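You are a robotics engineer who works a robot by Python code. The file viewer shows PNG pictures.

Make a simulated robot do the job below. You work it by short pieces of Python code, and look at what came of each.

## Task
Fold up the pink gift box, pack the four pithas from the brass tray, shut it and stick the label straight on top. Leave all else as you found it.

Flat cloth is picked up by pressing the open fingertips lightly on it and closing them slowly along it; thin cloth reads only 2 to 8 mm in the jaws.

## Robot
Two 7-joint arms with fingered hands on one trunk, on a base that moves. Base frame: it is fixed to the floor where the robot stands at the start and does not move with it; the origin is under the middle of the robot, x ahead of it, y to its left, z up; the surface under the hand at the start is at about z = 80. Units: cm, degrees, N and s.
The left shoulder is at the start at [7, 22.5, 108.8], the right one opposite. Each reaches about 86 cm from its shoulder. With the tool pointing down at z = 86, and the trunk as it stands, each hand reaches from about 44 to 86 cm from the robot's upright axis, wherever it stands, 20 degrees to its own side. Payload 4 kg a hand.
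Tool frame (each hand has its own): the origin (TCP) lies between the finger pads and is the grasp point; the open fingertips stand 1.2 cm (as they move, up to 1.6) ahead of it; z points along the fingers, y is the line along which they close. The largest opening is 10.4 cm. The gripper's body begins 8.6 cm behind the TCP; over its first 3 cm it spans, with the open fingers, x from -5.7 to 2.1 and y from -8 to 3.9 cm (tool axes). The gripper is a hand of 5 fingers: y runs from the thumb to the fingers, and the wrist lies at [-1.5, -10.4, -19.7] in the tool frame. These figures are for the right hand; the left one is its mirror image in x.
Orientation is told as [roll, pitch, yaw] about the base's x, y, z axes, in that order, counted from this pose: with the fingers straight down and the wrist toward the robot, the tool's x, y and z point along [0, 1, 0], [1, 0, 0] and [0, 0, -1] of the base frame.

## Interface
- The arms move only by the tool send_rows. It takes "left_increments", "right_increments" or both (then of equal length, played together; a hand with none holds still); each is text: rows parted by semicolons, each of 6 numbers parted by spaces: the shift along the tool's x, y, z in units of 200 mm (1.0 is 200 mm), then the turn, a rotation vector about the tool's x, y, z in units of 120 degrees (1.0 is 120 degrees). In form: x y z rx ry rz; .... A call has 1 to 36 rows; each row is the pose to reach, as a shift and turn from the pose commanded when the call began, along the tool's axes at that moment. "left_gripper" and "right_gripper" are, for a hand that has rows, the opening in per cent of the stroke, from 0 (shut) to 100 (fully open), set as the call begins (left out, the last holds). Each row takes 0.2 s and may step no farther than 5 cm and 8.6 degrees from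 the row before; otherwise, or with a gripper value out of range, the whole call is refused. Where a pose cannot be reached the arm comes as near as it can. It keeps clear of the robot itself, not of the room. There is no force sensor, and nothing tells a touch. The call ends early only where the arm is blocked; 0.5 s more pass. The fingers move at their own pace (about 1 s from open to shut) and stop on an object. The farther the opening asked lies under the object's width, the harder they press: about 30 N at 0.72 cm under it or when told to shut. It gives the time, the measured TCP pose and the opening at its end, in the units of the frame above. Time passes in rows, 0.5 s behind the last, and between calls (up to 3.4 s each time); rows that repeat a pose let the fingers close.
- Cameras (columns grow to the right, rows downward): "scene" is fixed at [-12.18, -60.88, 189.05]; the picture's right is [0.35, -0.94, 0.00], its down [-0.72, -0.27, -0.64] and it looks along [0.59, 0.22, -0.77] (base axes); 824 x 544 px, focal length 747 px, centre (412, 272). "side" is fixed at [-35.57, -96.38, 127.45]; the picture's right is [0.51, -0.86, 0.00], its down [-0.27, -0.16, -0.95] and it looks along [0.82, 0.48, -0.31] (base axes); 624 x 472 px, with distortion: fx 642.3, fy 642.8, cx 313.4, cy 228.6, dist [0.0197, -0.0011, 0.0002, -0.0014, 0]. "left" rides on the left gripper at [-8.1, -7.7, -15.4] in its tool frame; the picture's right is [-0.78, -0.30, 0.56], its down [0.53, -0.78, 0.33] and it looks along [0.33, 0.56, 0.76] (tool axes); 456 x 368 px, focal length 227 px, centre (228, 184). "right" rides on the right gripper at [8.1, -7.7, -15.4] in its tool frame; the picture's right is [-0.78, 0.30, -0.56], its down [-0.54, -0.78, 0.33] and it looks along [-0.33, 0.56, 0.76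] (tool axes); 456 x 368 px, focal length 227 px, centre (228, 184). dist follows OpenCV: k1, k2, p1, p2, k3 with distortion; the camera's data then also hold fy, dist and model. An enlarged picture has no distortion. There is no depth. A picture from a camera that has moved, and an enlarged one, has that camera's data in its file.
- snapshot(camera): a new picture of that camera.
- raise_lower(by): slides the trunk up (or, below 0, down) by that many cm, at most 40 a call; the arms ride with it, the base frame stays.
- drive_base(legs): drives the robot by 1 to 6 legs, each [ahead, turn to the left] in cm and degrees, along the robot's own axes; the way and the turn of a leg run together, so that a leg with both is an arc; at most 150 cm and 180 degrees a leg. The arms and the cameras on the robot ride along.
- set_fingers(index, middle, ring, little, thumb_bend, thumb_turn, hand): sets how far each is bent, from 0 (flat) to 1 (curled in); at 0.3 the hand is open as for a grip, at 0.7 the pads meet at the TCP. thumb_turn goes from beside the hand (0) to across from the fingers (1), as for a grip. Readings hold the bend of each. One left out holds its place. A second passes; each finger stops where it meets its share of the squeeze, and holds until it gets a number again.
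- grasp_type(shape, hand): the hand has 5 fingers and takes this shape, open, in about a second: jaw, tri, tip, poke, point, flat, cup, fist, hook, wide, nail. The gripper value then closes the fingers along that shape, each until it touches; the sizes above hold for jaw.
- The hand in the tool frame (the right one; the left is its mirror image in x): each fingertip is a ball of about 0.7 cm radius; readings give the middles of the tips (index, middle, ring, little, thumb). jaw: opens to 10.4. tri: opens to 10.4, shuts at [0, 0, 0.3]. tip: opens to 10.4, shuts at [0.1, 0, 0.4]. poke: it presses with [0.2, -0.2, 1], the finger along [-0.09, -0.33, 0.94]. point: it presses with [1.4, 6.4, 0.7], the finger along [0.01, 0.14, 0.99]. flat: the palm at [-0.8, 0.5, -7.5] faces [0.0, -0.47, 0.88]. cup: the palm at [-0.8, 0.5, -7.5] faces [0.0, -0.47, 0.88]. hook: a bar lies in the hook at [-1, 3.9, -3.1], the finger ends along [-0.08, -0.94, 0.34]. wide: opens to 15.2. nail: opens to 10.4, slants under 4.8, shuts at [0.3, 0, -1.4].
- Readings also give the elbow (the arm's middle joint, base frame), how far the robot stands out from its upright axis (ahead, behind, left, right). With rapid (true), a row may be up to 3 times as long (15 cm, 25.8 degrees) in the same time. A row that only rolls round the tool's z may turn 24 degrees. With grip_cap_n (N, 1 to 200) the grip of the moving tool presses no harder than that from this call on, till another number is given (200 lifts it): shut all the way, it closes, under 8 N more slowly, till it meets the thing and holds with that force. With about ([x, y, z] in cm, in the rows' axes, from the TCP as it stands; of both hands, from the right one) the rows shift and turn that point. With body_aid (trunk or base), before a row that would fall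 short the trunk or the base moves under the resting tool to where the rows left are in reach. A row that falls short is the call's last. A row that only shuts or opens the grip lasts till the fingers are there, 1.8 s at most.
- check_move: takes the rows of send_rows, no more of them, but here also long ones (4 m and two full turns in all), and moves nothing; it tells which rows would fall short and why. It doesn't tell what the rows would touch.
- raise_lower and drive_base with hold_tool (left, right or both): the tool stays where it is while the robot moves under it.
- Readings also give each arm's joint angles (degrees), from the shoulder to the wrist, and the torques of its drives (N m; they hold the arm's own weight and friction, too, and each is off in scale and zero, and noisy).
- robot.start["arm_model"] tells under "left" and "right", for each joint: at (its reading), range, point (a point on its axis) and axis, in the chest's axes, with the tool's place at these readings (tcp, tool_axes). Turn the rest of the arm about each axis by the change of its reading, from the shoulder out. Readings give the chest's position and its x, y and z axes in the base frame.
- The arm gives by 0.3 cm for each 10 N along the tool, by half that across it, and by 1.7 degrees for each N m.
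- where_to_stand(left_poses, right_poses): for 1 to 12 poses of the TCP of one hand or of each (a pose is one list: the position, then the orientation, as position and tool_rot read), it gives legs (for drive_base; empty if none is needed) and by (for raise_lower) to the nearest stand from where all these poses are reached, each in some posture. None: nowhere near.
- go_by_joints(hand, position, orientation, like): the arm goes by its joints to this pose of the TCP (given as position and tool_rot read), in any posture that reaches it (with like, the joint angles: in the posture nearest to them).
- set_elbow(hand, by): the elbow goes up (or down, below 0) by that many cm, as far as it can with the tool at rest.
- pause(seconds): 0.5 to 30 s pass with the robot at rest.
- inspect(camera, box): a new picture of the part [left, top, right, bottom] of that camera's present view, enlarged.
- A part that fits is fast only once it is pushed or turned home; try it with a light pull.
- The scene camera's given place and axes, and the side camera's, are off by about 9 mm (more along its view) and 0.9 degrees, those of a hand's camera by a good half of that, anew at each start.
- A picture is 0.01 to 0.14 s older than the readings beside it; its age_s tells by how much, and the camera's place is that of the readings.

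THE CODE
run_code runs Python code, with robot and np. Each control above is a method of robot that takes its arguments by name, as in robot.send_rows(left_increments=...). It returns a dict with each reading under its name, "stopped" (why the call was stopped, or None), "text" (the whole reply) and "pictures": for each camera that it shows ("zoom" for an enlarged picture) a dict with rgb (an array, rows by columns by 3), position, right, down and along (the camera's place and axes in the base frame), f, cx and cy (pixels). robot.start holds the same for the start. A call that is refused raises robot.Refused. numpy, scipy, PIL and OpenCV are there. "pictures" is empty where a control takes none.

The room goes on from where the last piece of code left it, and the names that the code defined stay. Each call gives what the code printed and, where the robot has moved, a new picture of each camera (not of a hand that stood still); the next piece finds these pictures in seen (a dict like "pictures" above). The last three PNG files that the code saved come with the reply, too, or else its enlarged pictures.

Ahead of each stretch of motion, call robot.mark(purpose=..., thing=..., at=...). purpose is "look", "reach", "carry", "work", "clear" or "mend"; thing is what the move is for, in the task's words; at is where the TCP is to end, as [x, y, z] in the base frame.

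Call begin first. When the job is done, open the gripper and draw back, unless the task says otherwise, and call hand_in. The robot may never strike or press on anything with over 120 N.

Request:
begin()

```text
The code runs in /workdir/runs/start0.
time_s: 0.0
left_position: [56.11, -4.21, 102.23]
left_tool_rot: [0.0, 0.0, 0.0]
left_opening: 10.34
left_shape: jaw
left_bend: [0.3, 0.3, 0.3, 0.3, 0.3, 0.97]
left_fingertips: [[-0.64, 5.77, 0.28], [1.08, 5.87, 0.39], [2.86, 6.01, -0.08], [4.25, 5.72, -1.93], [0.05, -5.87, 0.17]]
left_joint angles: [77.3, 0.2, -49.8, 90.6, 33.2, -115.2, 57.5]
left_joint torques: [16.15, -1.88, 4.71, 1.87, -0.61, 0.41, -0.04]
left_elbow: [39.3, 21.13, 102.58]
right_position: [34.84, -37.01, 92.1]
right_tool_rot: [0.0, 0.1, 0.1]
right_opening: 10.38
right_shape: jaw
right_bend: [0.3, 0.3, 0.3, 0.3, 0.3, 0.97]
right_fingertips: [[0.55, 5.78, 0.26], [-1.1, 5.82, 0.41], [-2.77, 5.81, 0.0], [-4.28, 5.71, -1.89], [-0.07, -5.92, 0.23]]
right_joint angles: [9.1, 145.7, -36.3, 143.6, 49.5, -9.4, 83.0]
right_joint torques: [3.61, 12.74, 2.7, -2.72, 0.08, 0.14, -0.14]
right_elbow: [4.17, -42.24, 135.37]
trunk travel left (down, up): [-58.3, 35.7]
robot x, y, heading: [-0.33, -0.44, 0.2]
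stands out: [63.6, 27.0, 30.8, 49.8]
chest position: [0.02, -0.05, 108.67]
chest axes: [[1.0, 0.0, -0.0001], [0.0, 1.0, 0.0002], [0.0001, -0.0002, 1.0]]
at 0 s; pictures: scene, right, left, side
```

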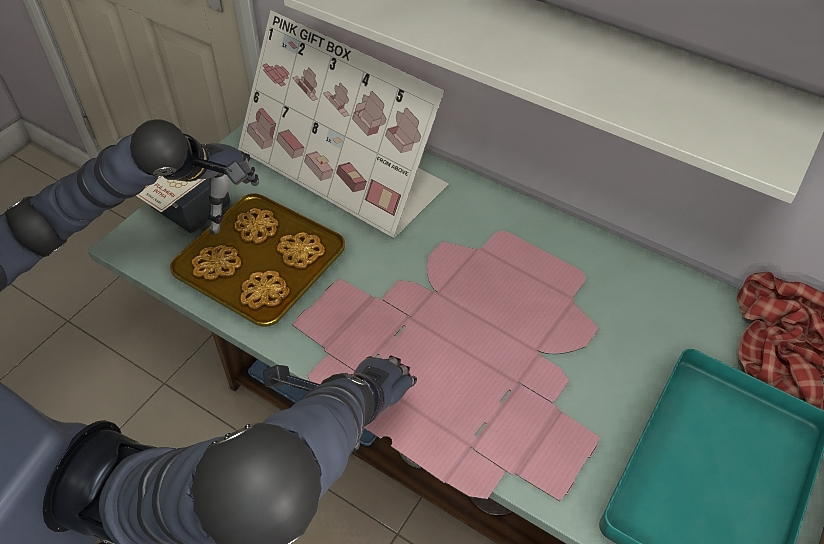

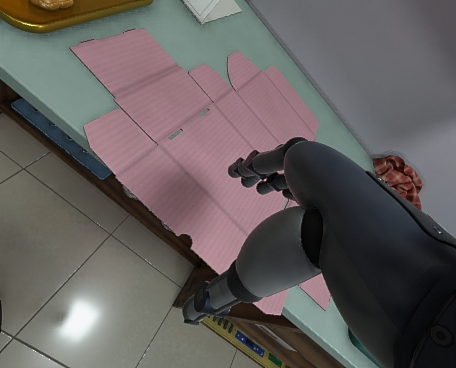

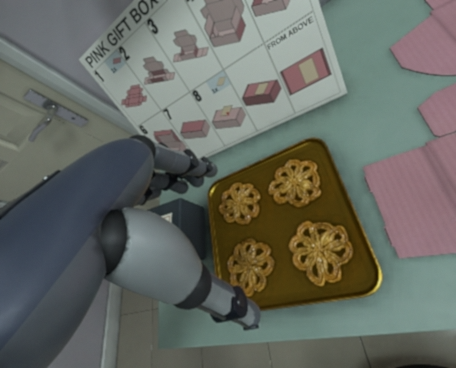

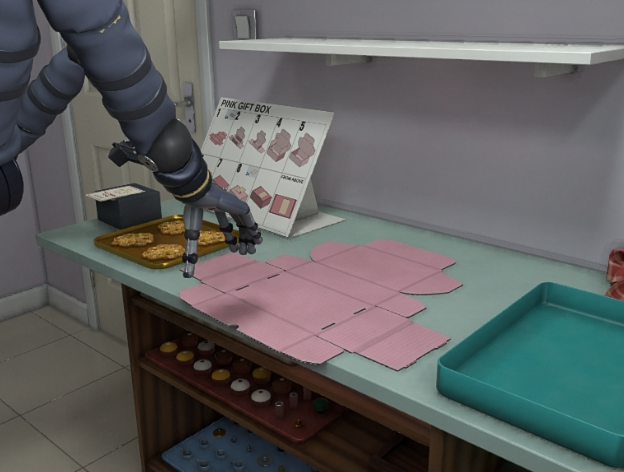

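```python
print(robot.start.keys())
print(robot.start['text'])
print(robot.start['arm_model'])
for k,v in robot.start['pictures'].items():
    print(k,{a:b for a,b in v.items() if a!='rgb'})
r=robot.inspect(camera='scene',box=[230,0,460,245])
print(r['text'])
r=robot.inspect(camera='scene',box=[280,215,620,510])
r=robot.inspect(camera='left',box=[70,0,360,160])
```

```text
dict_keys(['stopped', 'text', 'time_s', 'left_position', 'left_tool_rot', 'left_opening', 'left_shape', 'left_bend', 'left_fingertips', 'left_joint angles', 'left_joint torques', 'left_elbow', 'right_position', 'right_tool_rot', 'right_opening', 'right_shape', 'right_bend', 'right_fingertips', 'right_joint angles', 'right_joint torques', 'right_elbow', 'trunk travel left (down, up)', 'robot x, y, heading', 'stands out', 'chest position', 'chest axes', 'pictures', 'arm_model'])
time_s: 0.0
left_position: [56.11, -4.21, 102.23]
left_tool_rot: [0.0, 0.0, 0.0]
left_opening: 10.34
left_shape: jaw
left_bend: [0.3, 0.3, 0.3, 0.3, 0.3, 0.97]
left_fingertips: [[-0.64, 5.77, 0.28], [1.08, 5.87, 0.39], [2.86, 6.01, -0.08], [4.25, 5.72, -1.93], [0.05, -5.87, 0.17]]
left_joint angles: [77.3, 0.2, -49.8, 90.6, 33.2, -115.2, 57.5]
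left_joint torques: [16.15, -1.88, 4.71, 1.87, -0.61, 0.41, -0.04]
left_elbow: [39.3, 21.13, 102.58]
right_position: [34.84, -37.01, 92.1]
right_tool_rot: [0.0, 0.1, 0.1]
right_opening: 10.38
right_shape: jaw
right_bend: [0.3, 0.3, 0.3, 0.3, 0.3, 0.97]
right_fingertips: [[0.55, 5.78, 0.26], [-1.1, 5.82, 0.41], [-2.77, 5.81, 0.0], [-4.28, 5.71, -1.89], [-0.07, -5.92, 0.23]]
right_joint angles: [9.1, 145.7, -36.3, 143.6, 49.5, -9.4, 83.0]
right_joint torques: [3.61, 12.74, 2.7, -2.72, 0.08, 0.14, -0.14]
right_elbow: [4.17, -42.24, 135.37]
trunk travel left (down, up): [-58.3, 35.7]
robot x, y, heading: [-0.33, -0.44, 0.2]
stands out: [63.6, 27.0, 30.8, 49.8]
chest position: [0.02, -0.05, 108.67]
chest axes: [[1.0, 0.0, -0.0001], [0.0, 1.0, 0.0002], [0.0001, -0.0002, 1.0]]
{'left': {'at': [77.32, 0.16, -49.76, 90.64, 33.19, -115.17, 57.5], 'range': [[-66.0, 170.0], [-23.0, 147.0], [-147.0, 147.0], [2.0, 144.0], [-164.0, 164.0], [-115.0, 115.0], [-172.0, 172.0]], 'point': [[6.98, 15.52, 0.01], [6.98, 22.52, 0.0], [16.64, 22.54, -2.17], [39.47, 21.08, -5.97], [42.74, 13.5, -0.13], [45.54, -2.59, 13.2], [48.85, -2.59, 8.81]], 'axis': [[0.0, -1.0, 0.0002], [0.2193, 0.0002, 0.9756], [-0.9756, -0.0028, 0.2193], [-0.1656, -0.6461, -0.7451], [-0.1329, 0.7633, -0.6323], [-0.6735, -0.5376, -0.5073], [-0.6016, -0.0002, 0.7988]], 'slides': [False, False, False, False, False, False, False], 'tcp': [55.98, -4.09, -6.53], 'tool_axes': [[-0.0004, 1.0, 0.0], [1.0, 0.0004, -0.0003], [-0.0003, 0.0, -1.0]]}, 'right': {'at': [9.12, 145.68, -36.32, 143.55, 49.51, -9.39, 82.99], 'range': [[-66.0, 170.0], [-23.0, 147.0], [-147.0, 147.0], [2.0, 144.0], [-164.0, 164.0], [-115.0, 115.0], [-172.0, 172.0]], 'point': [[6.98, -15.48, 0.01], [6.98, -22.48, 0.01], [5.69, -28.06, 8.08], [4.35, -42.06, 26.52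], [11.61, -41.91, 19.47], [24.46, -38.47, 3.11], [27.77, -38.47, -1.28]], 'axis': [[0.0, -1.0, 0.0002], [-0.9873, 0.0, -0.1587], [-0.1311, -0.5637, 0.8155], [0.5127, 0.6655, 0.5425], [0.6095, 0.1629, -0.7759], [0.7928, -0.1218, 0.5972], [0.6018, 0.0009, -0.7986]], 'slides': [False, False, False, False, False, False, False], 'tcp': [34.9, -36.95, -16.61], 'tool_axes': [[-0.0007, 1.0, 0.0006], [1.0, 0.0007, 0.0], [0.0, 0.0006, -1.0]]}}
scene {'position': array([-12.18, -60.88, 189.05]), 'right': array([ 0.353 , -0.9356,  0.    ]), 'down': array([-0.7222, -0.2725, -0.6357]), 'along': array([ 0.5947,  0.2244, -0.772 ]), 'f': 747.3, 'cx': 412.0, 'cy': 272.0, 'age_s': 0.044}
right {'position': array([ 27.17, -28.89, 107.73]), 'right': array([ 0.2967, -0.7763,  0.5561]), 'down': array([-0.776 , -0.5354, -0.3334]), 'along': array([ 0.5566, -0.3327, -0.7613]), 'f': 227.0, 'cx': 228.0, 'cy': 184.0, 'age_s': 0.051}
left {'position': array([ 48.24, -12.34, 117.45]), 'right': array([-0.2954, -0.7764, -0.5568]), 'down': array([-0.7765,  0.5346, -0.3334]), 'along': array([ 0.5566,  0.3339, -0.7608]), 'f': 227.0, 'cx': 228.0, 'cy': 184.0, 'age_s': 0.042}
side {'position': array([-35.57, -96.38, 127.45]), 'right': array([ 0.5067, -0.8621,  0.    ]), 'down': array([-0.2707, -0.1591, -0.9494]), 'along': array([ 0.8185,  0.481 , -0.314 ]), 'f': 642.3, 'cx': 313.4, 'cy': 228.6, 'fy': 642.8, 'dist': array([ 0.0197, -0.0011,  0.0002, -0.0014,  0.    ]), 'model': 'radial', 'age_s': 0.048}
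2.22 times; it has an f, cx and cy of its own
at 0 s; pictures: 002_zoom.png, 003_zoom.png, 004_zoom.png
```

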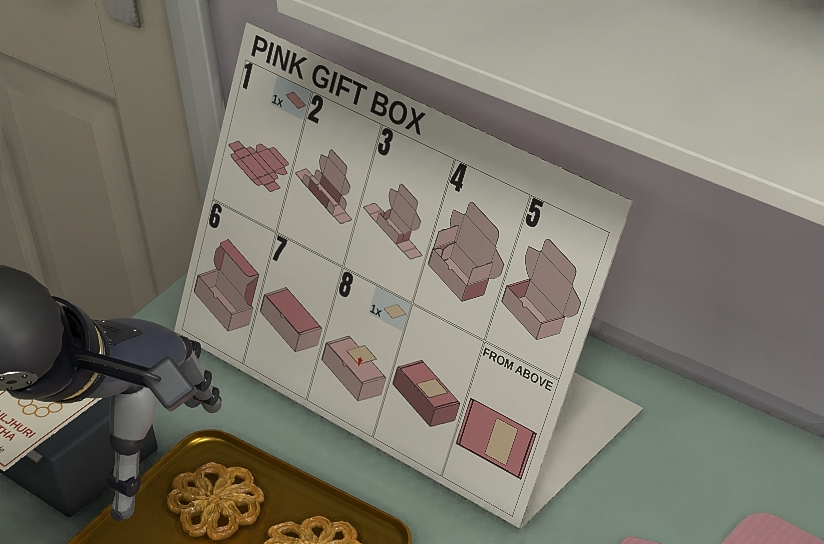

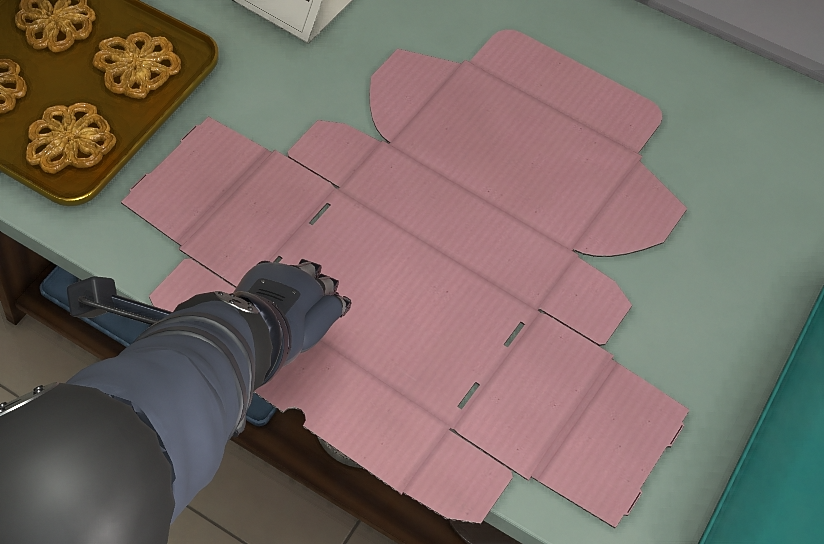

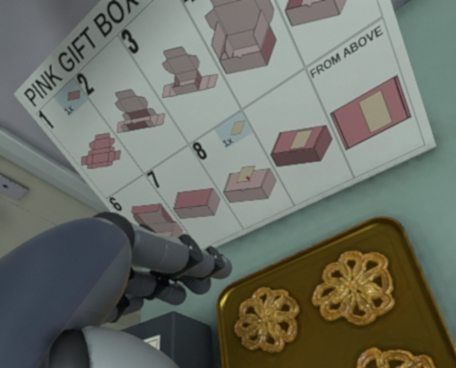

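```python
r=robot.inspect(camera='scene',box=[255,25,385,125])
r=robot.inspect(camera='scene',box=[330,65,450,165])
r=robot.inspect(camera='scene',box=[240,90,345,190])
```

```text
at 0 s; pictures: 005_zoom.png, 006_zoom.png, 007_zoom.png
```

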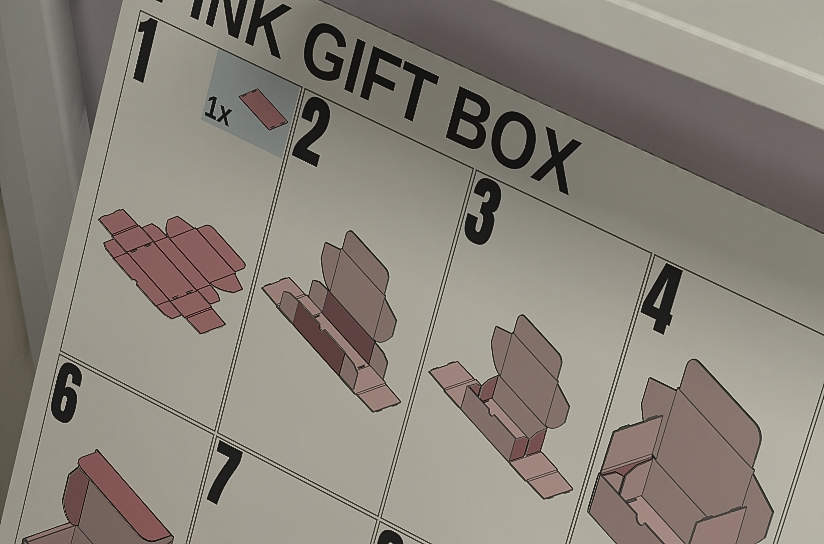

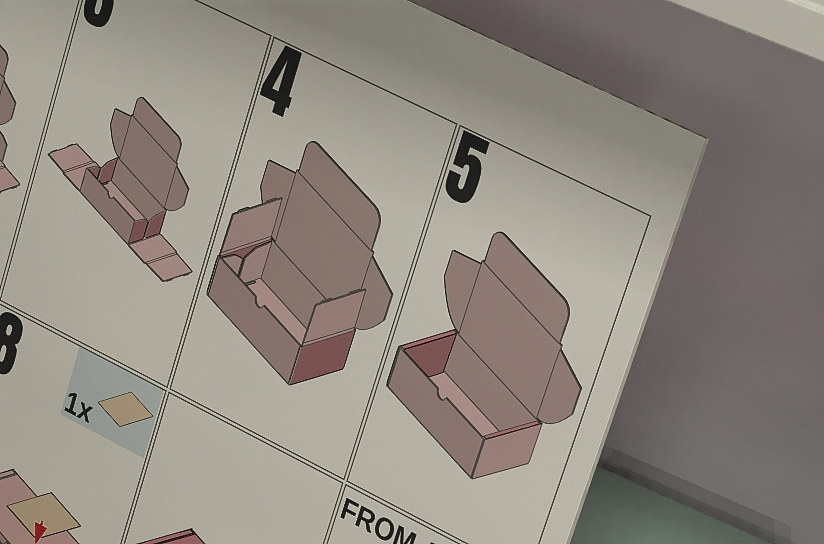

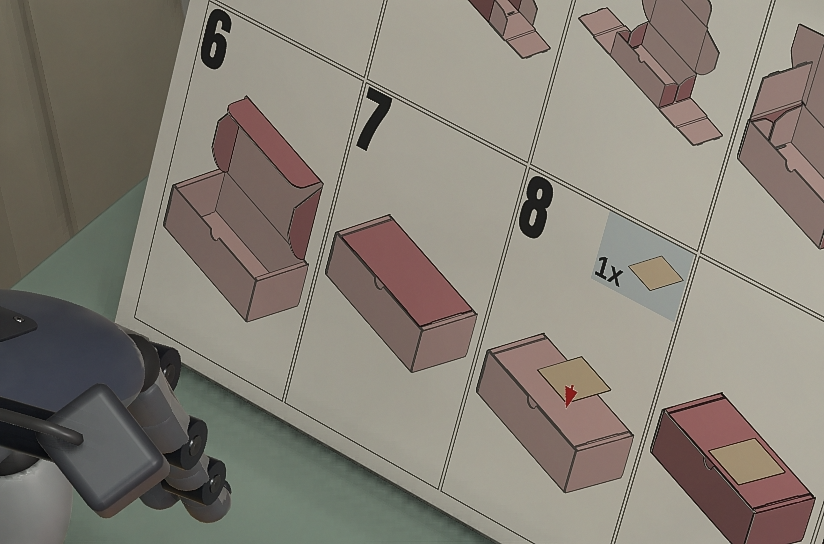

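```python
r=robot.inspect(camera='scene',box=[300,130,430,230])
r=robot.inspect(camera='scene',box=[120,150,260,250])
r=robot.inspect(camera='side',box=[65,165,195,265])
```

```text
at 0 s; pictures: 008_zoom.png, 009_zoom.png, 010_zoom.png
```

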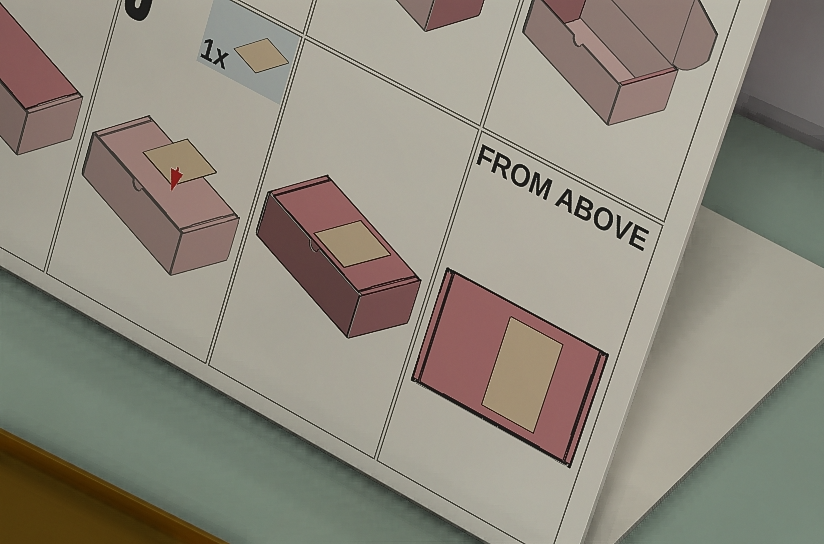

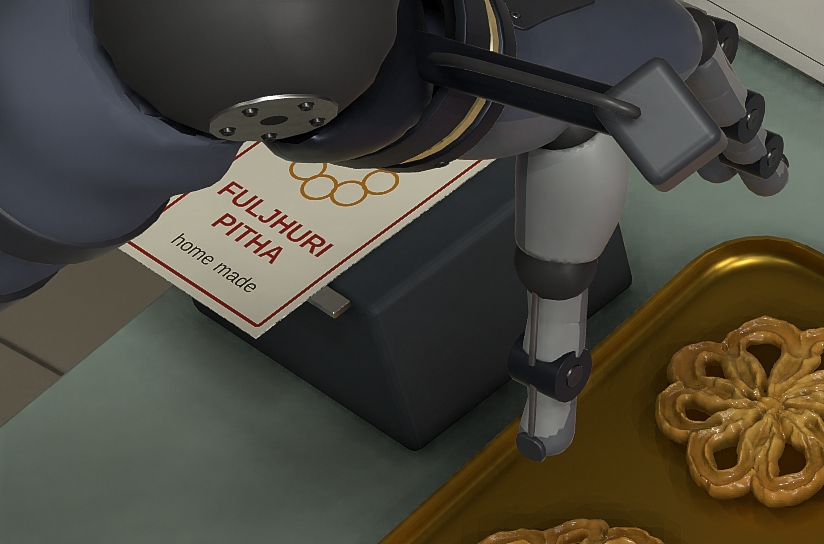

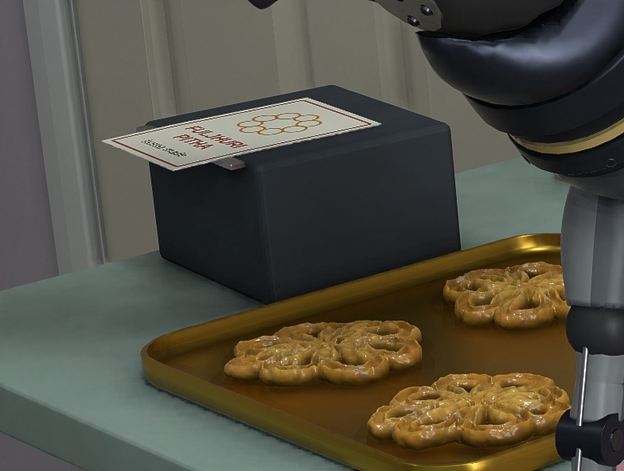

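```python
import cv2, pickle
from PIL import Image, ImageDraw
from scipy.spatial.transform import Rotation as Rot
P0=robot.start['pictures']
def ray(c,u,v):
    x=(u-c['cx'])/c['f']; y=(v-c['cy'])/c.get('fy',c['f'])
    if 'dist' in c:
        K=np.array([[c['f'],0,c['cx']],[0,c['fy'],c['cy']],[0,0,1]])
        x,y=cv2.undistortPoints(np.array([[[u,v]]],float),K,np.array(c['dist']))[0,0]
    d=x*np.array(c['right'])+y*np.array(c['down'])+np.array(c['along'])
    return np.array(c['position'],float),d/np.linalg.norm(d)
def onz(c,u,v,z=80):
    o,d=ray(c,u,v); return o+d*(z-o[2])/d[2]
def proj(c,p):
    q=np.array(p,float)-c['position']
    x,y=q@c['right']/(q@c['along']),q@c['down']/(q@c['along'])
    if 'dist' in c:
        k1,k2,p1,p2,k3=c['dist']; r2=x*x+y*y
        x,y=(x*(1+k1*r2+k2*r2*r2)+2*p1*x*y+p2*(r2+2*x*x), y*(1+k1*r2+k2*r2*r2)+p1*(r2+2*y*y)+2*p2*x*y)
    return np.array([c['cx']+c['f']*x,c['cy']+c.get('fy',c['f'])*y])
def tri(obs):
    A=np.zeros((3,3));b=np.zeros(3)
    for c,u,v in obs:
        o,d=ray(c,u,v);M=np.eye(3)-np.outer(d,d);A+=M;b+=M@o
    p=np.linalg.solve(A,b)
    return p,[round(float(np.linalg.norm(np.cross(p-ray(c,u,v)[0],ray(c,u,v)[1]))),2) for c,u,v in obs]
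def zoom(cam,box):
    return robot.inspect(camera=cam,box=[int(b) for b in box])['pictures']['zoom']
def ortho(c,x0,x1,y0,y1,z=80,s=12):
    xs=np.arange(x1,x0,-1/s); ys=np.arange(y1,y0,-1/s)
    X,Y=np.meshgrid(xs,ys,indexing='ij')
    q=np.stack([X,Y,np.full_like(X,z)],-1)-c['position']
    w=q@c['along'];u=c['cx']+c['f']*(q@c['right'])/w;v=c['cy']+c.get('fy',c['f'])*(q@c['down'])/w
    im=cv2.remap(np.ascontiguousarray(c['rgb']),(u-0.5).astype(np.float32),(v-0.5).astype(np.float32),cv2.INTER_CUBIC)
    for x in range(int(np.ceil(x0/5))*5,int(x1)+1,5):
        r=int((x1-x)*s); cv2.line(im,(0,r),(10,r),(255,255,0),1); cv2.putText(im,str(x),(12,r+4),0,0.4,(255,255,0),1)
    for y in range(int(np.ceil(y0/5))*5,int(y1)+1,5):
        r=int((y1-y)*s); cv2.line(im,(r,0),(r,10),(255,255,0),1); cv2.putText(im,str(y),(r-10,22),0,0.4,(255,255,0),1)
    return im
Zs=zoom('scene',[280,215,620,510])
Zd=zoom('side',[165,220,475,390])
Image.fromarray(ortho(Zs,30,92,-68,-2,80,14)).save('o1.png')
Image.fromarray(Zd['rgb']).resize((1248,944),Image.LANCZOS).save('o2.png')
Image.fromarray(ortho(P0['right'],30,92,-68,-2,80,14)).save('o3.png')
print({k:v for k,v in Zs.items() if k!='rgb'})
```

```text
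{'position': array([-12.18, -60.88, 189.05]), 'right': array([ 0.353 , -0.9356,  0.    ]), 'down': array([-0.7222, -0.2725, -0.6357]), 'along': array([ 0.5947,  0.2244, -0.772 ]), 'f': 1378.1, 'cx': 341.9, 'cy': 105.1, 'age_s': 0.044}
at 0 s; pictures: o1.png, o2.png, o3.png
```

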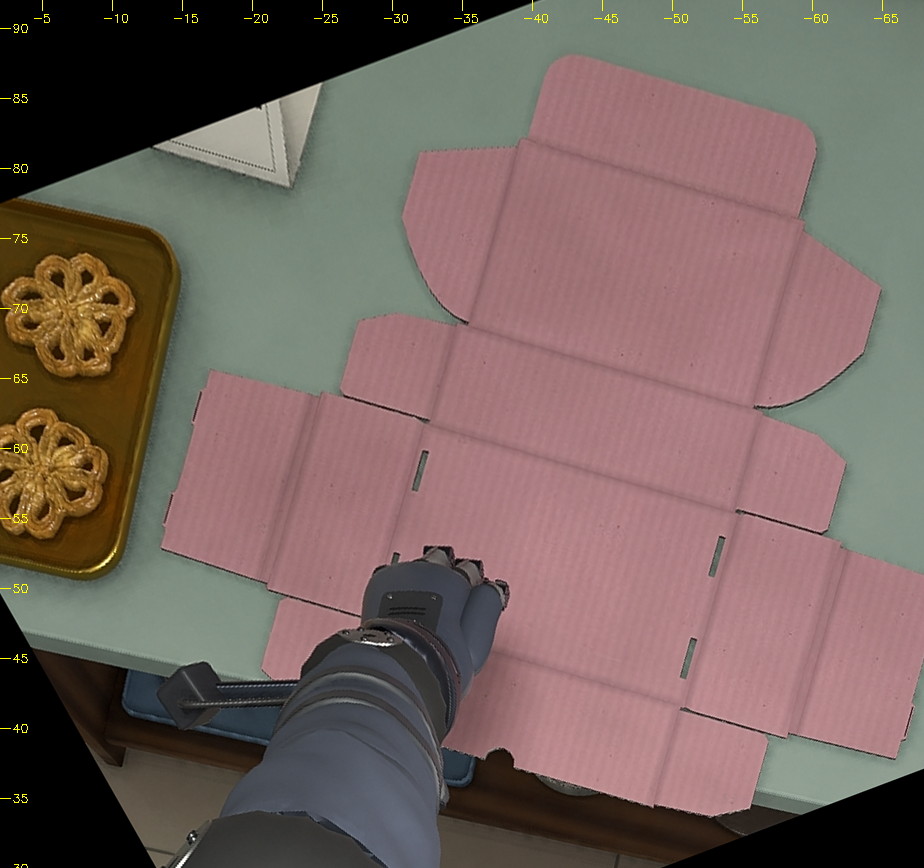

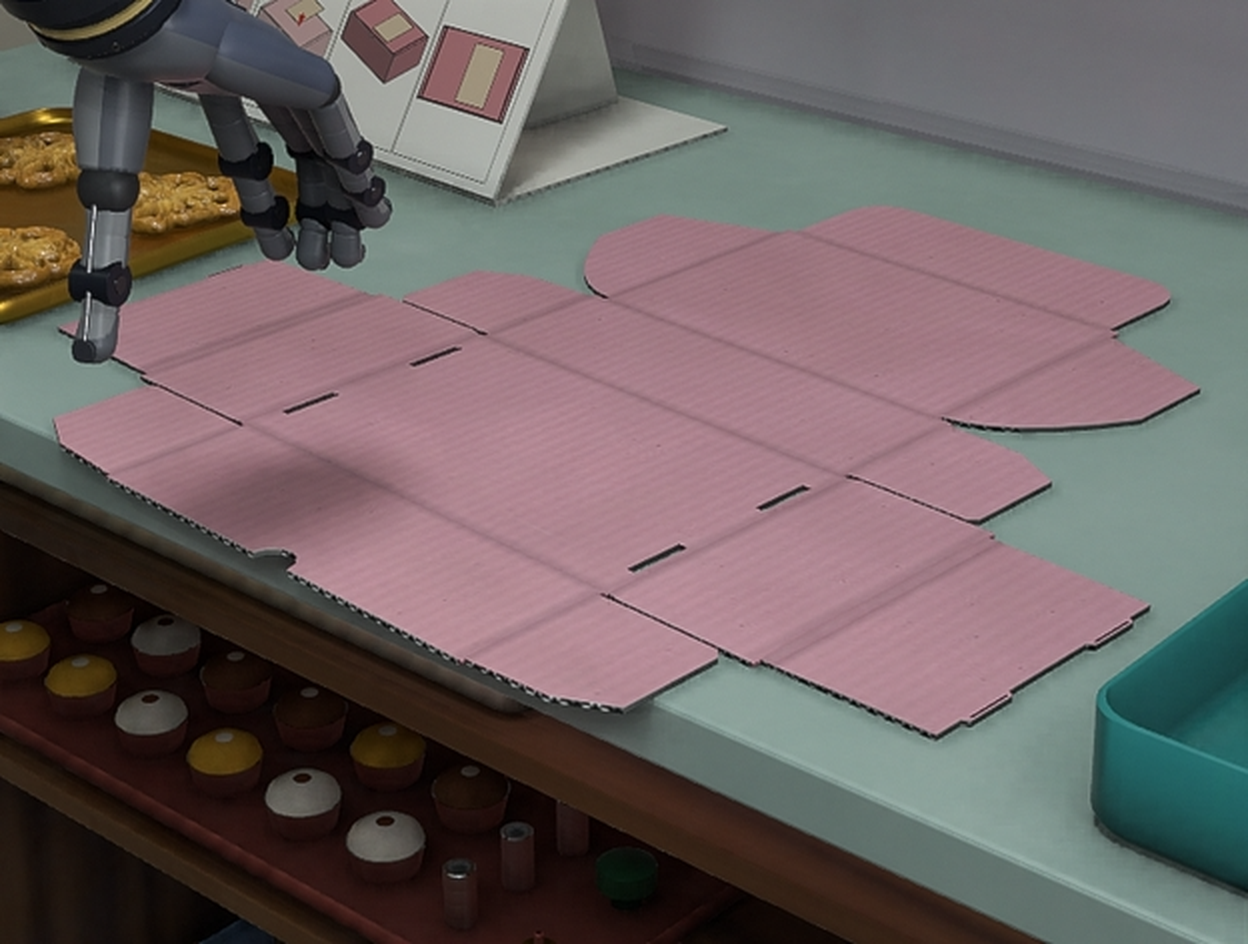

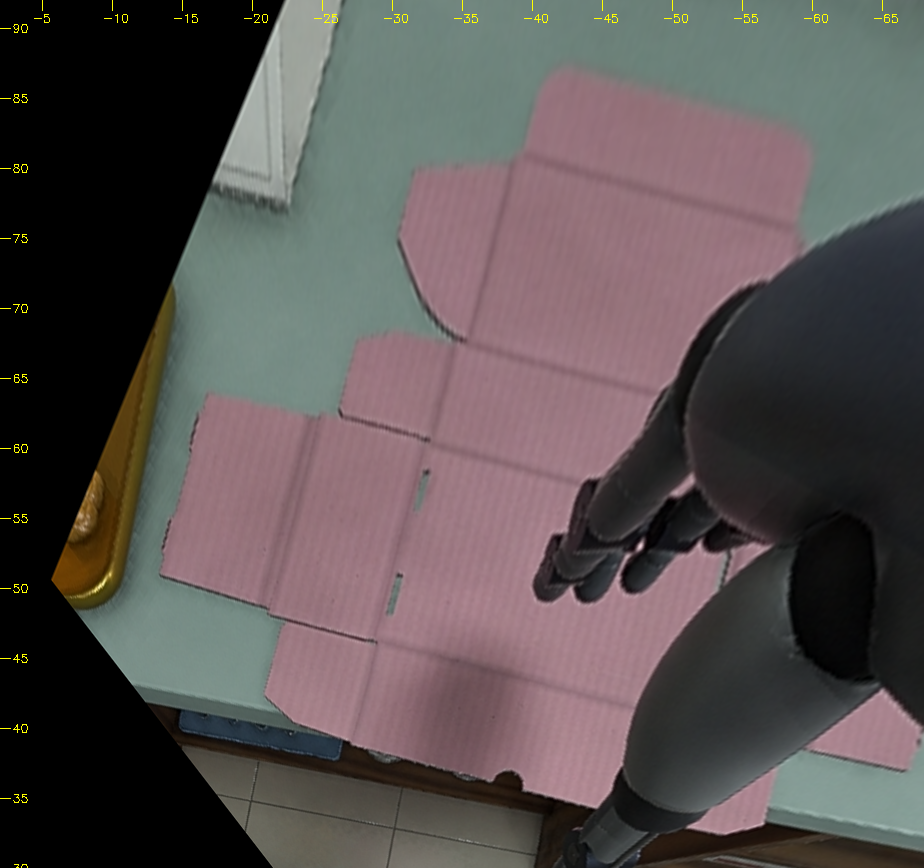

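```python
import time
t=time.time()
z1=zoom('side',[365,300,469,378])
z2=zoom('side',[375,235,479,313])
z3=zoom('side',[170,240,274,318])
print(time.time()-t)
```

```text
3.6104609966278076
at 0 s; pictures: 013_zoom.png, 014_zoom.png, 015_zoom.png
```

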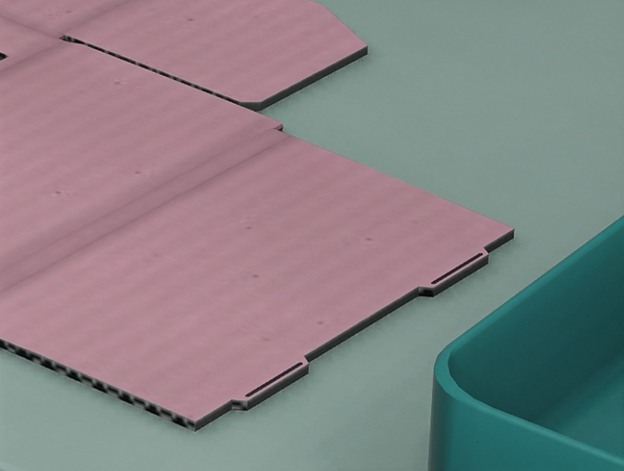

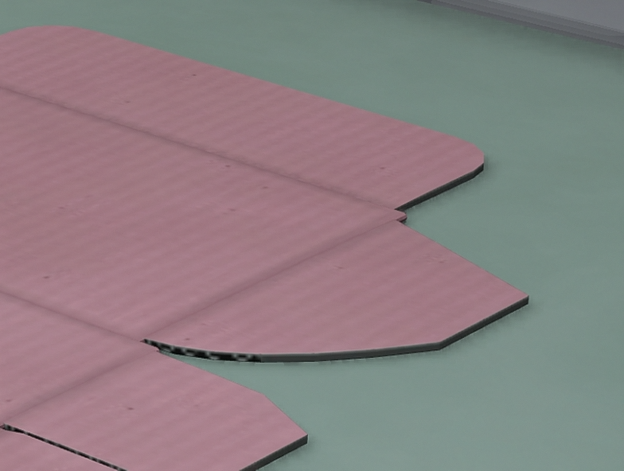

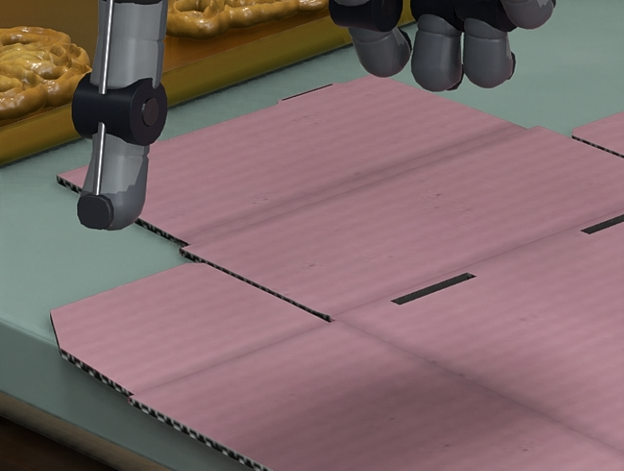

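```python
def mosaic(cam,box,s=6):
    c=robot.snapshot(camera=cam)['pictures'][cam]
    H,W=c['rgb'].shape[:2]
    tw,th=int(W/s)-1,int(H/s)-1
    l,t,r_,b=box
    out=np.zeros(((b-t)*s,(r_-l)*s,3),np.uint8)
    for y in range(t,b,th-2):
        for x in range(l,r_,tw-2):
            x1=min(x,W-tw);y1=min(y,H-th)
            z=zoom(cam,[x1,y1,x1+tw,y1+th])
            k=z['f']/c['f']
            M=np.array([[c['f']*s/z['f'],0,0],[0,c['f']*s/z['f'],0]],float)
            M[0,2]=(c['cx']-l)*s-0.5-M[0,0]*(z['cx']-0.5); M[1,2]=(c['cy']-t)*s-0.5-M[1,1]*(z['cy']-0.5)
            w=cv2.warpAffine(z['rgb'],M,(out.shape[1],out.shape[0]),flags=cv2.INTER_CUBIC)
            m=np.zeros(z['rgb'].shape[:2],np.uint8);m[3:-3,3:-3]=1
            m=cv2.warpAffine(m,M,(out.shape[1],out.shape[0]),flags=cv2.INTER_NEAREST)>0
            out[m]=w[m]
    d={k:v for k,v in c.items() if k not in('dist','fy','model')}
    d.update(rgb=out,f=c['f']*s,cx=(c['cx']-l)*s,cy=(c['cy']-t)*s)
    return d
print({k:v for k,v in z1.items() if k!='rgb'})
Ms=mosaic('scene',[85,135,620,515],4)
Md=mosaic('side',[30,170,475,390],4)
Image.fromarray(Ms['rgb']).save('ms.png');Image.fromarray(Md['rgb']).save('md.png')
print(Ms['rgb'].shape,Md['rgb'].shape)
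```

```text
{'position': array([-35.57, -96.38, 127.45]), 'right': array([ 0.5067, -0.8621,  0.    ]), 'down': array([-0.2707, -0.1591, -0.9494]), 'along': array([ 0.8185,  0.481 , -0.314 ]), 'f': 3854.3, 'cx': -309.6, 'cy': -426.0, 'age_s': 0.048}
(1520, 2140, 3) (880, 1780, 3)
at 0 s; pictures: md.png
```

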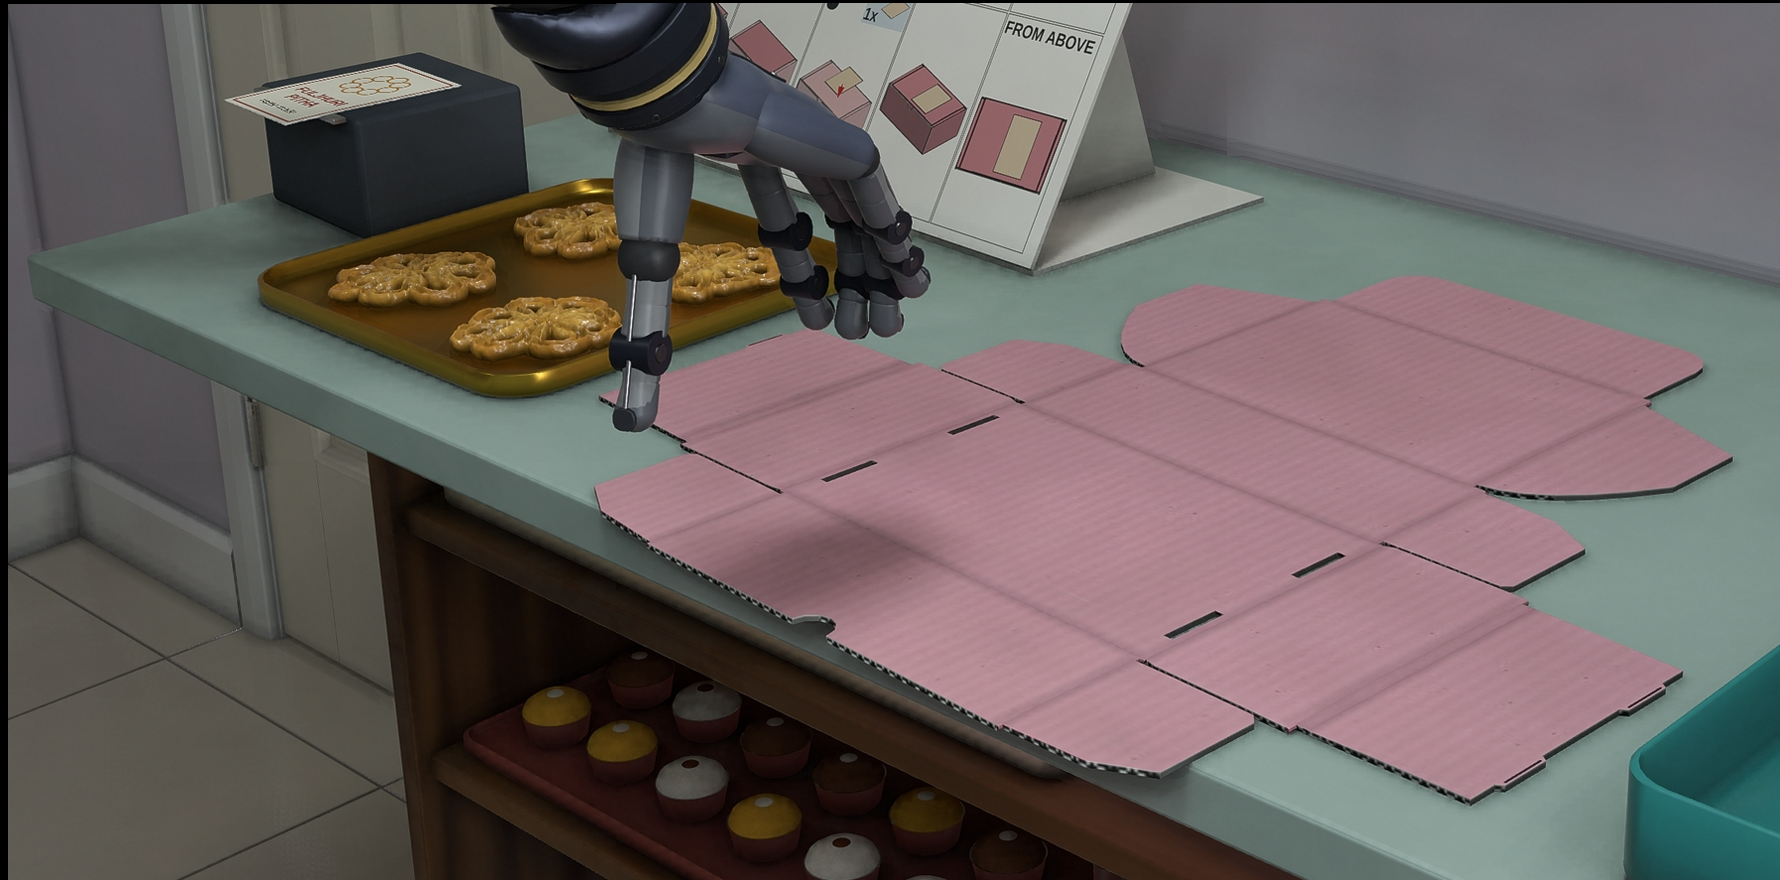

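View /workdir/runs/start0/ms.png

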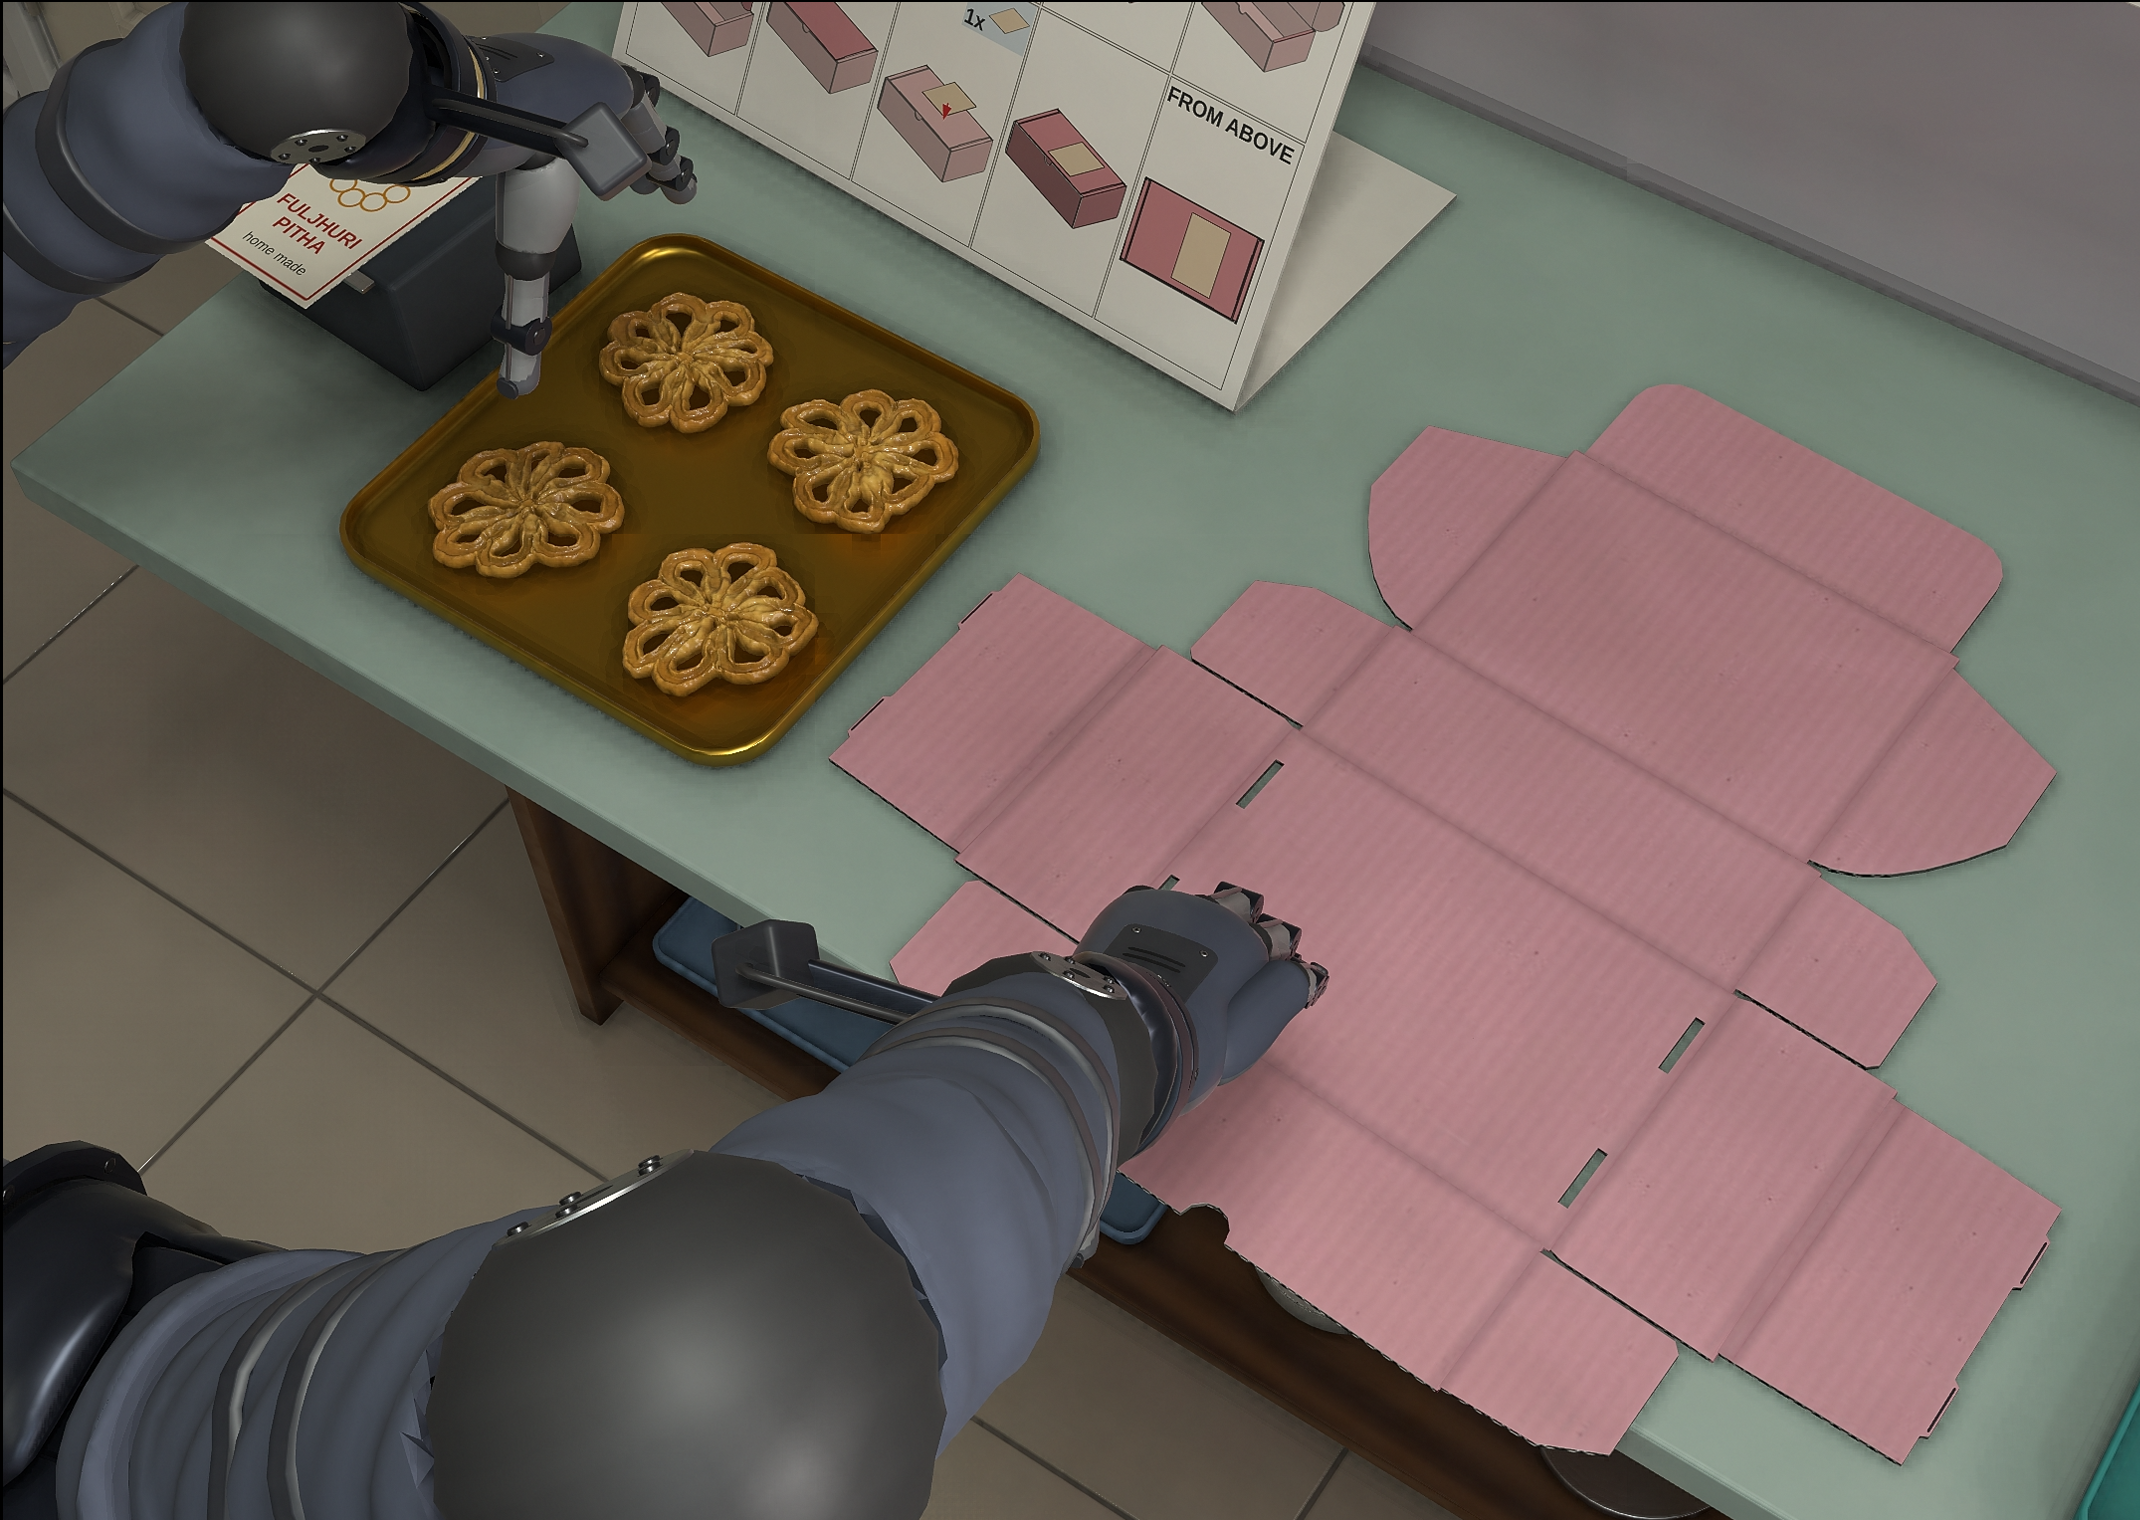

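```python
Mr=mosaic('right',[0,0,456,368],3)
Ml=mosaic('left',[0,0,456,368],3)
Image.fromarray(Mr['rgb']).save('mr.png');Image.fromarray(Ml['rgb']).save('ml.png')
```

```text
at 0 s; pictures: mr.png, ml.png
```

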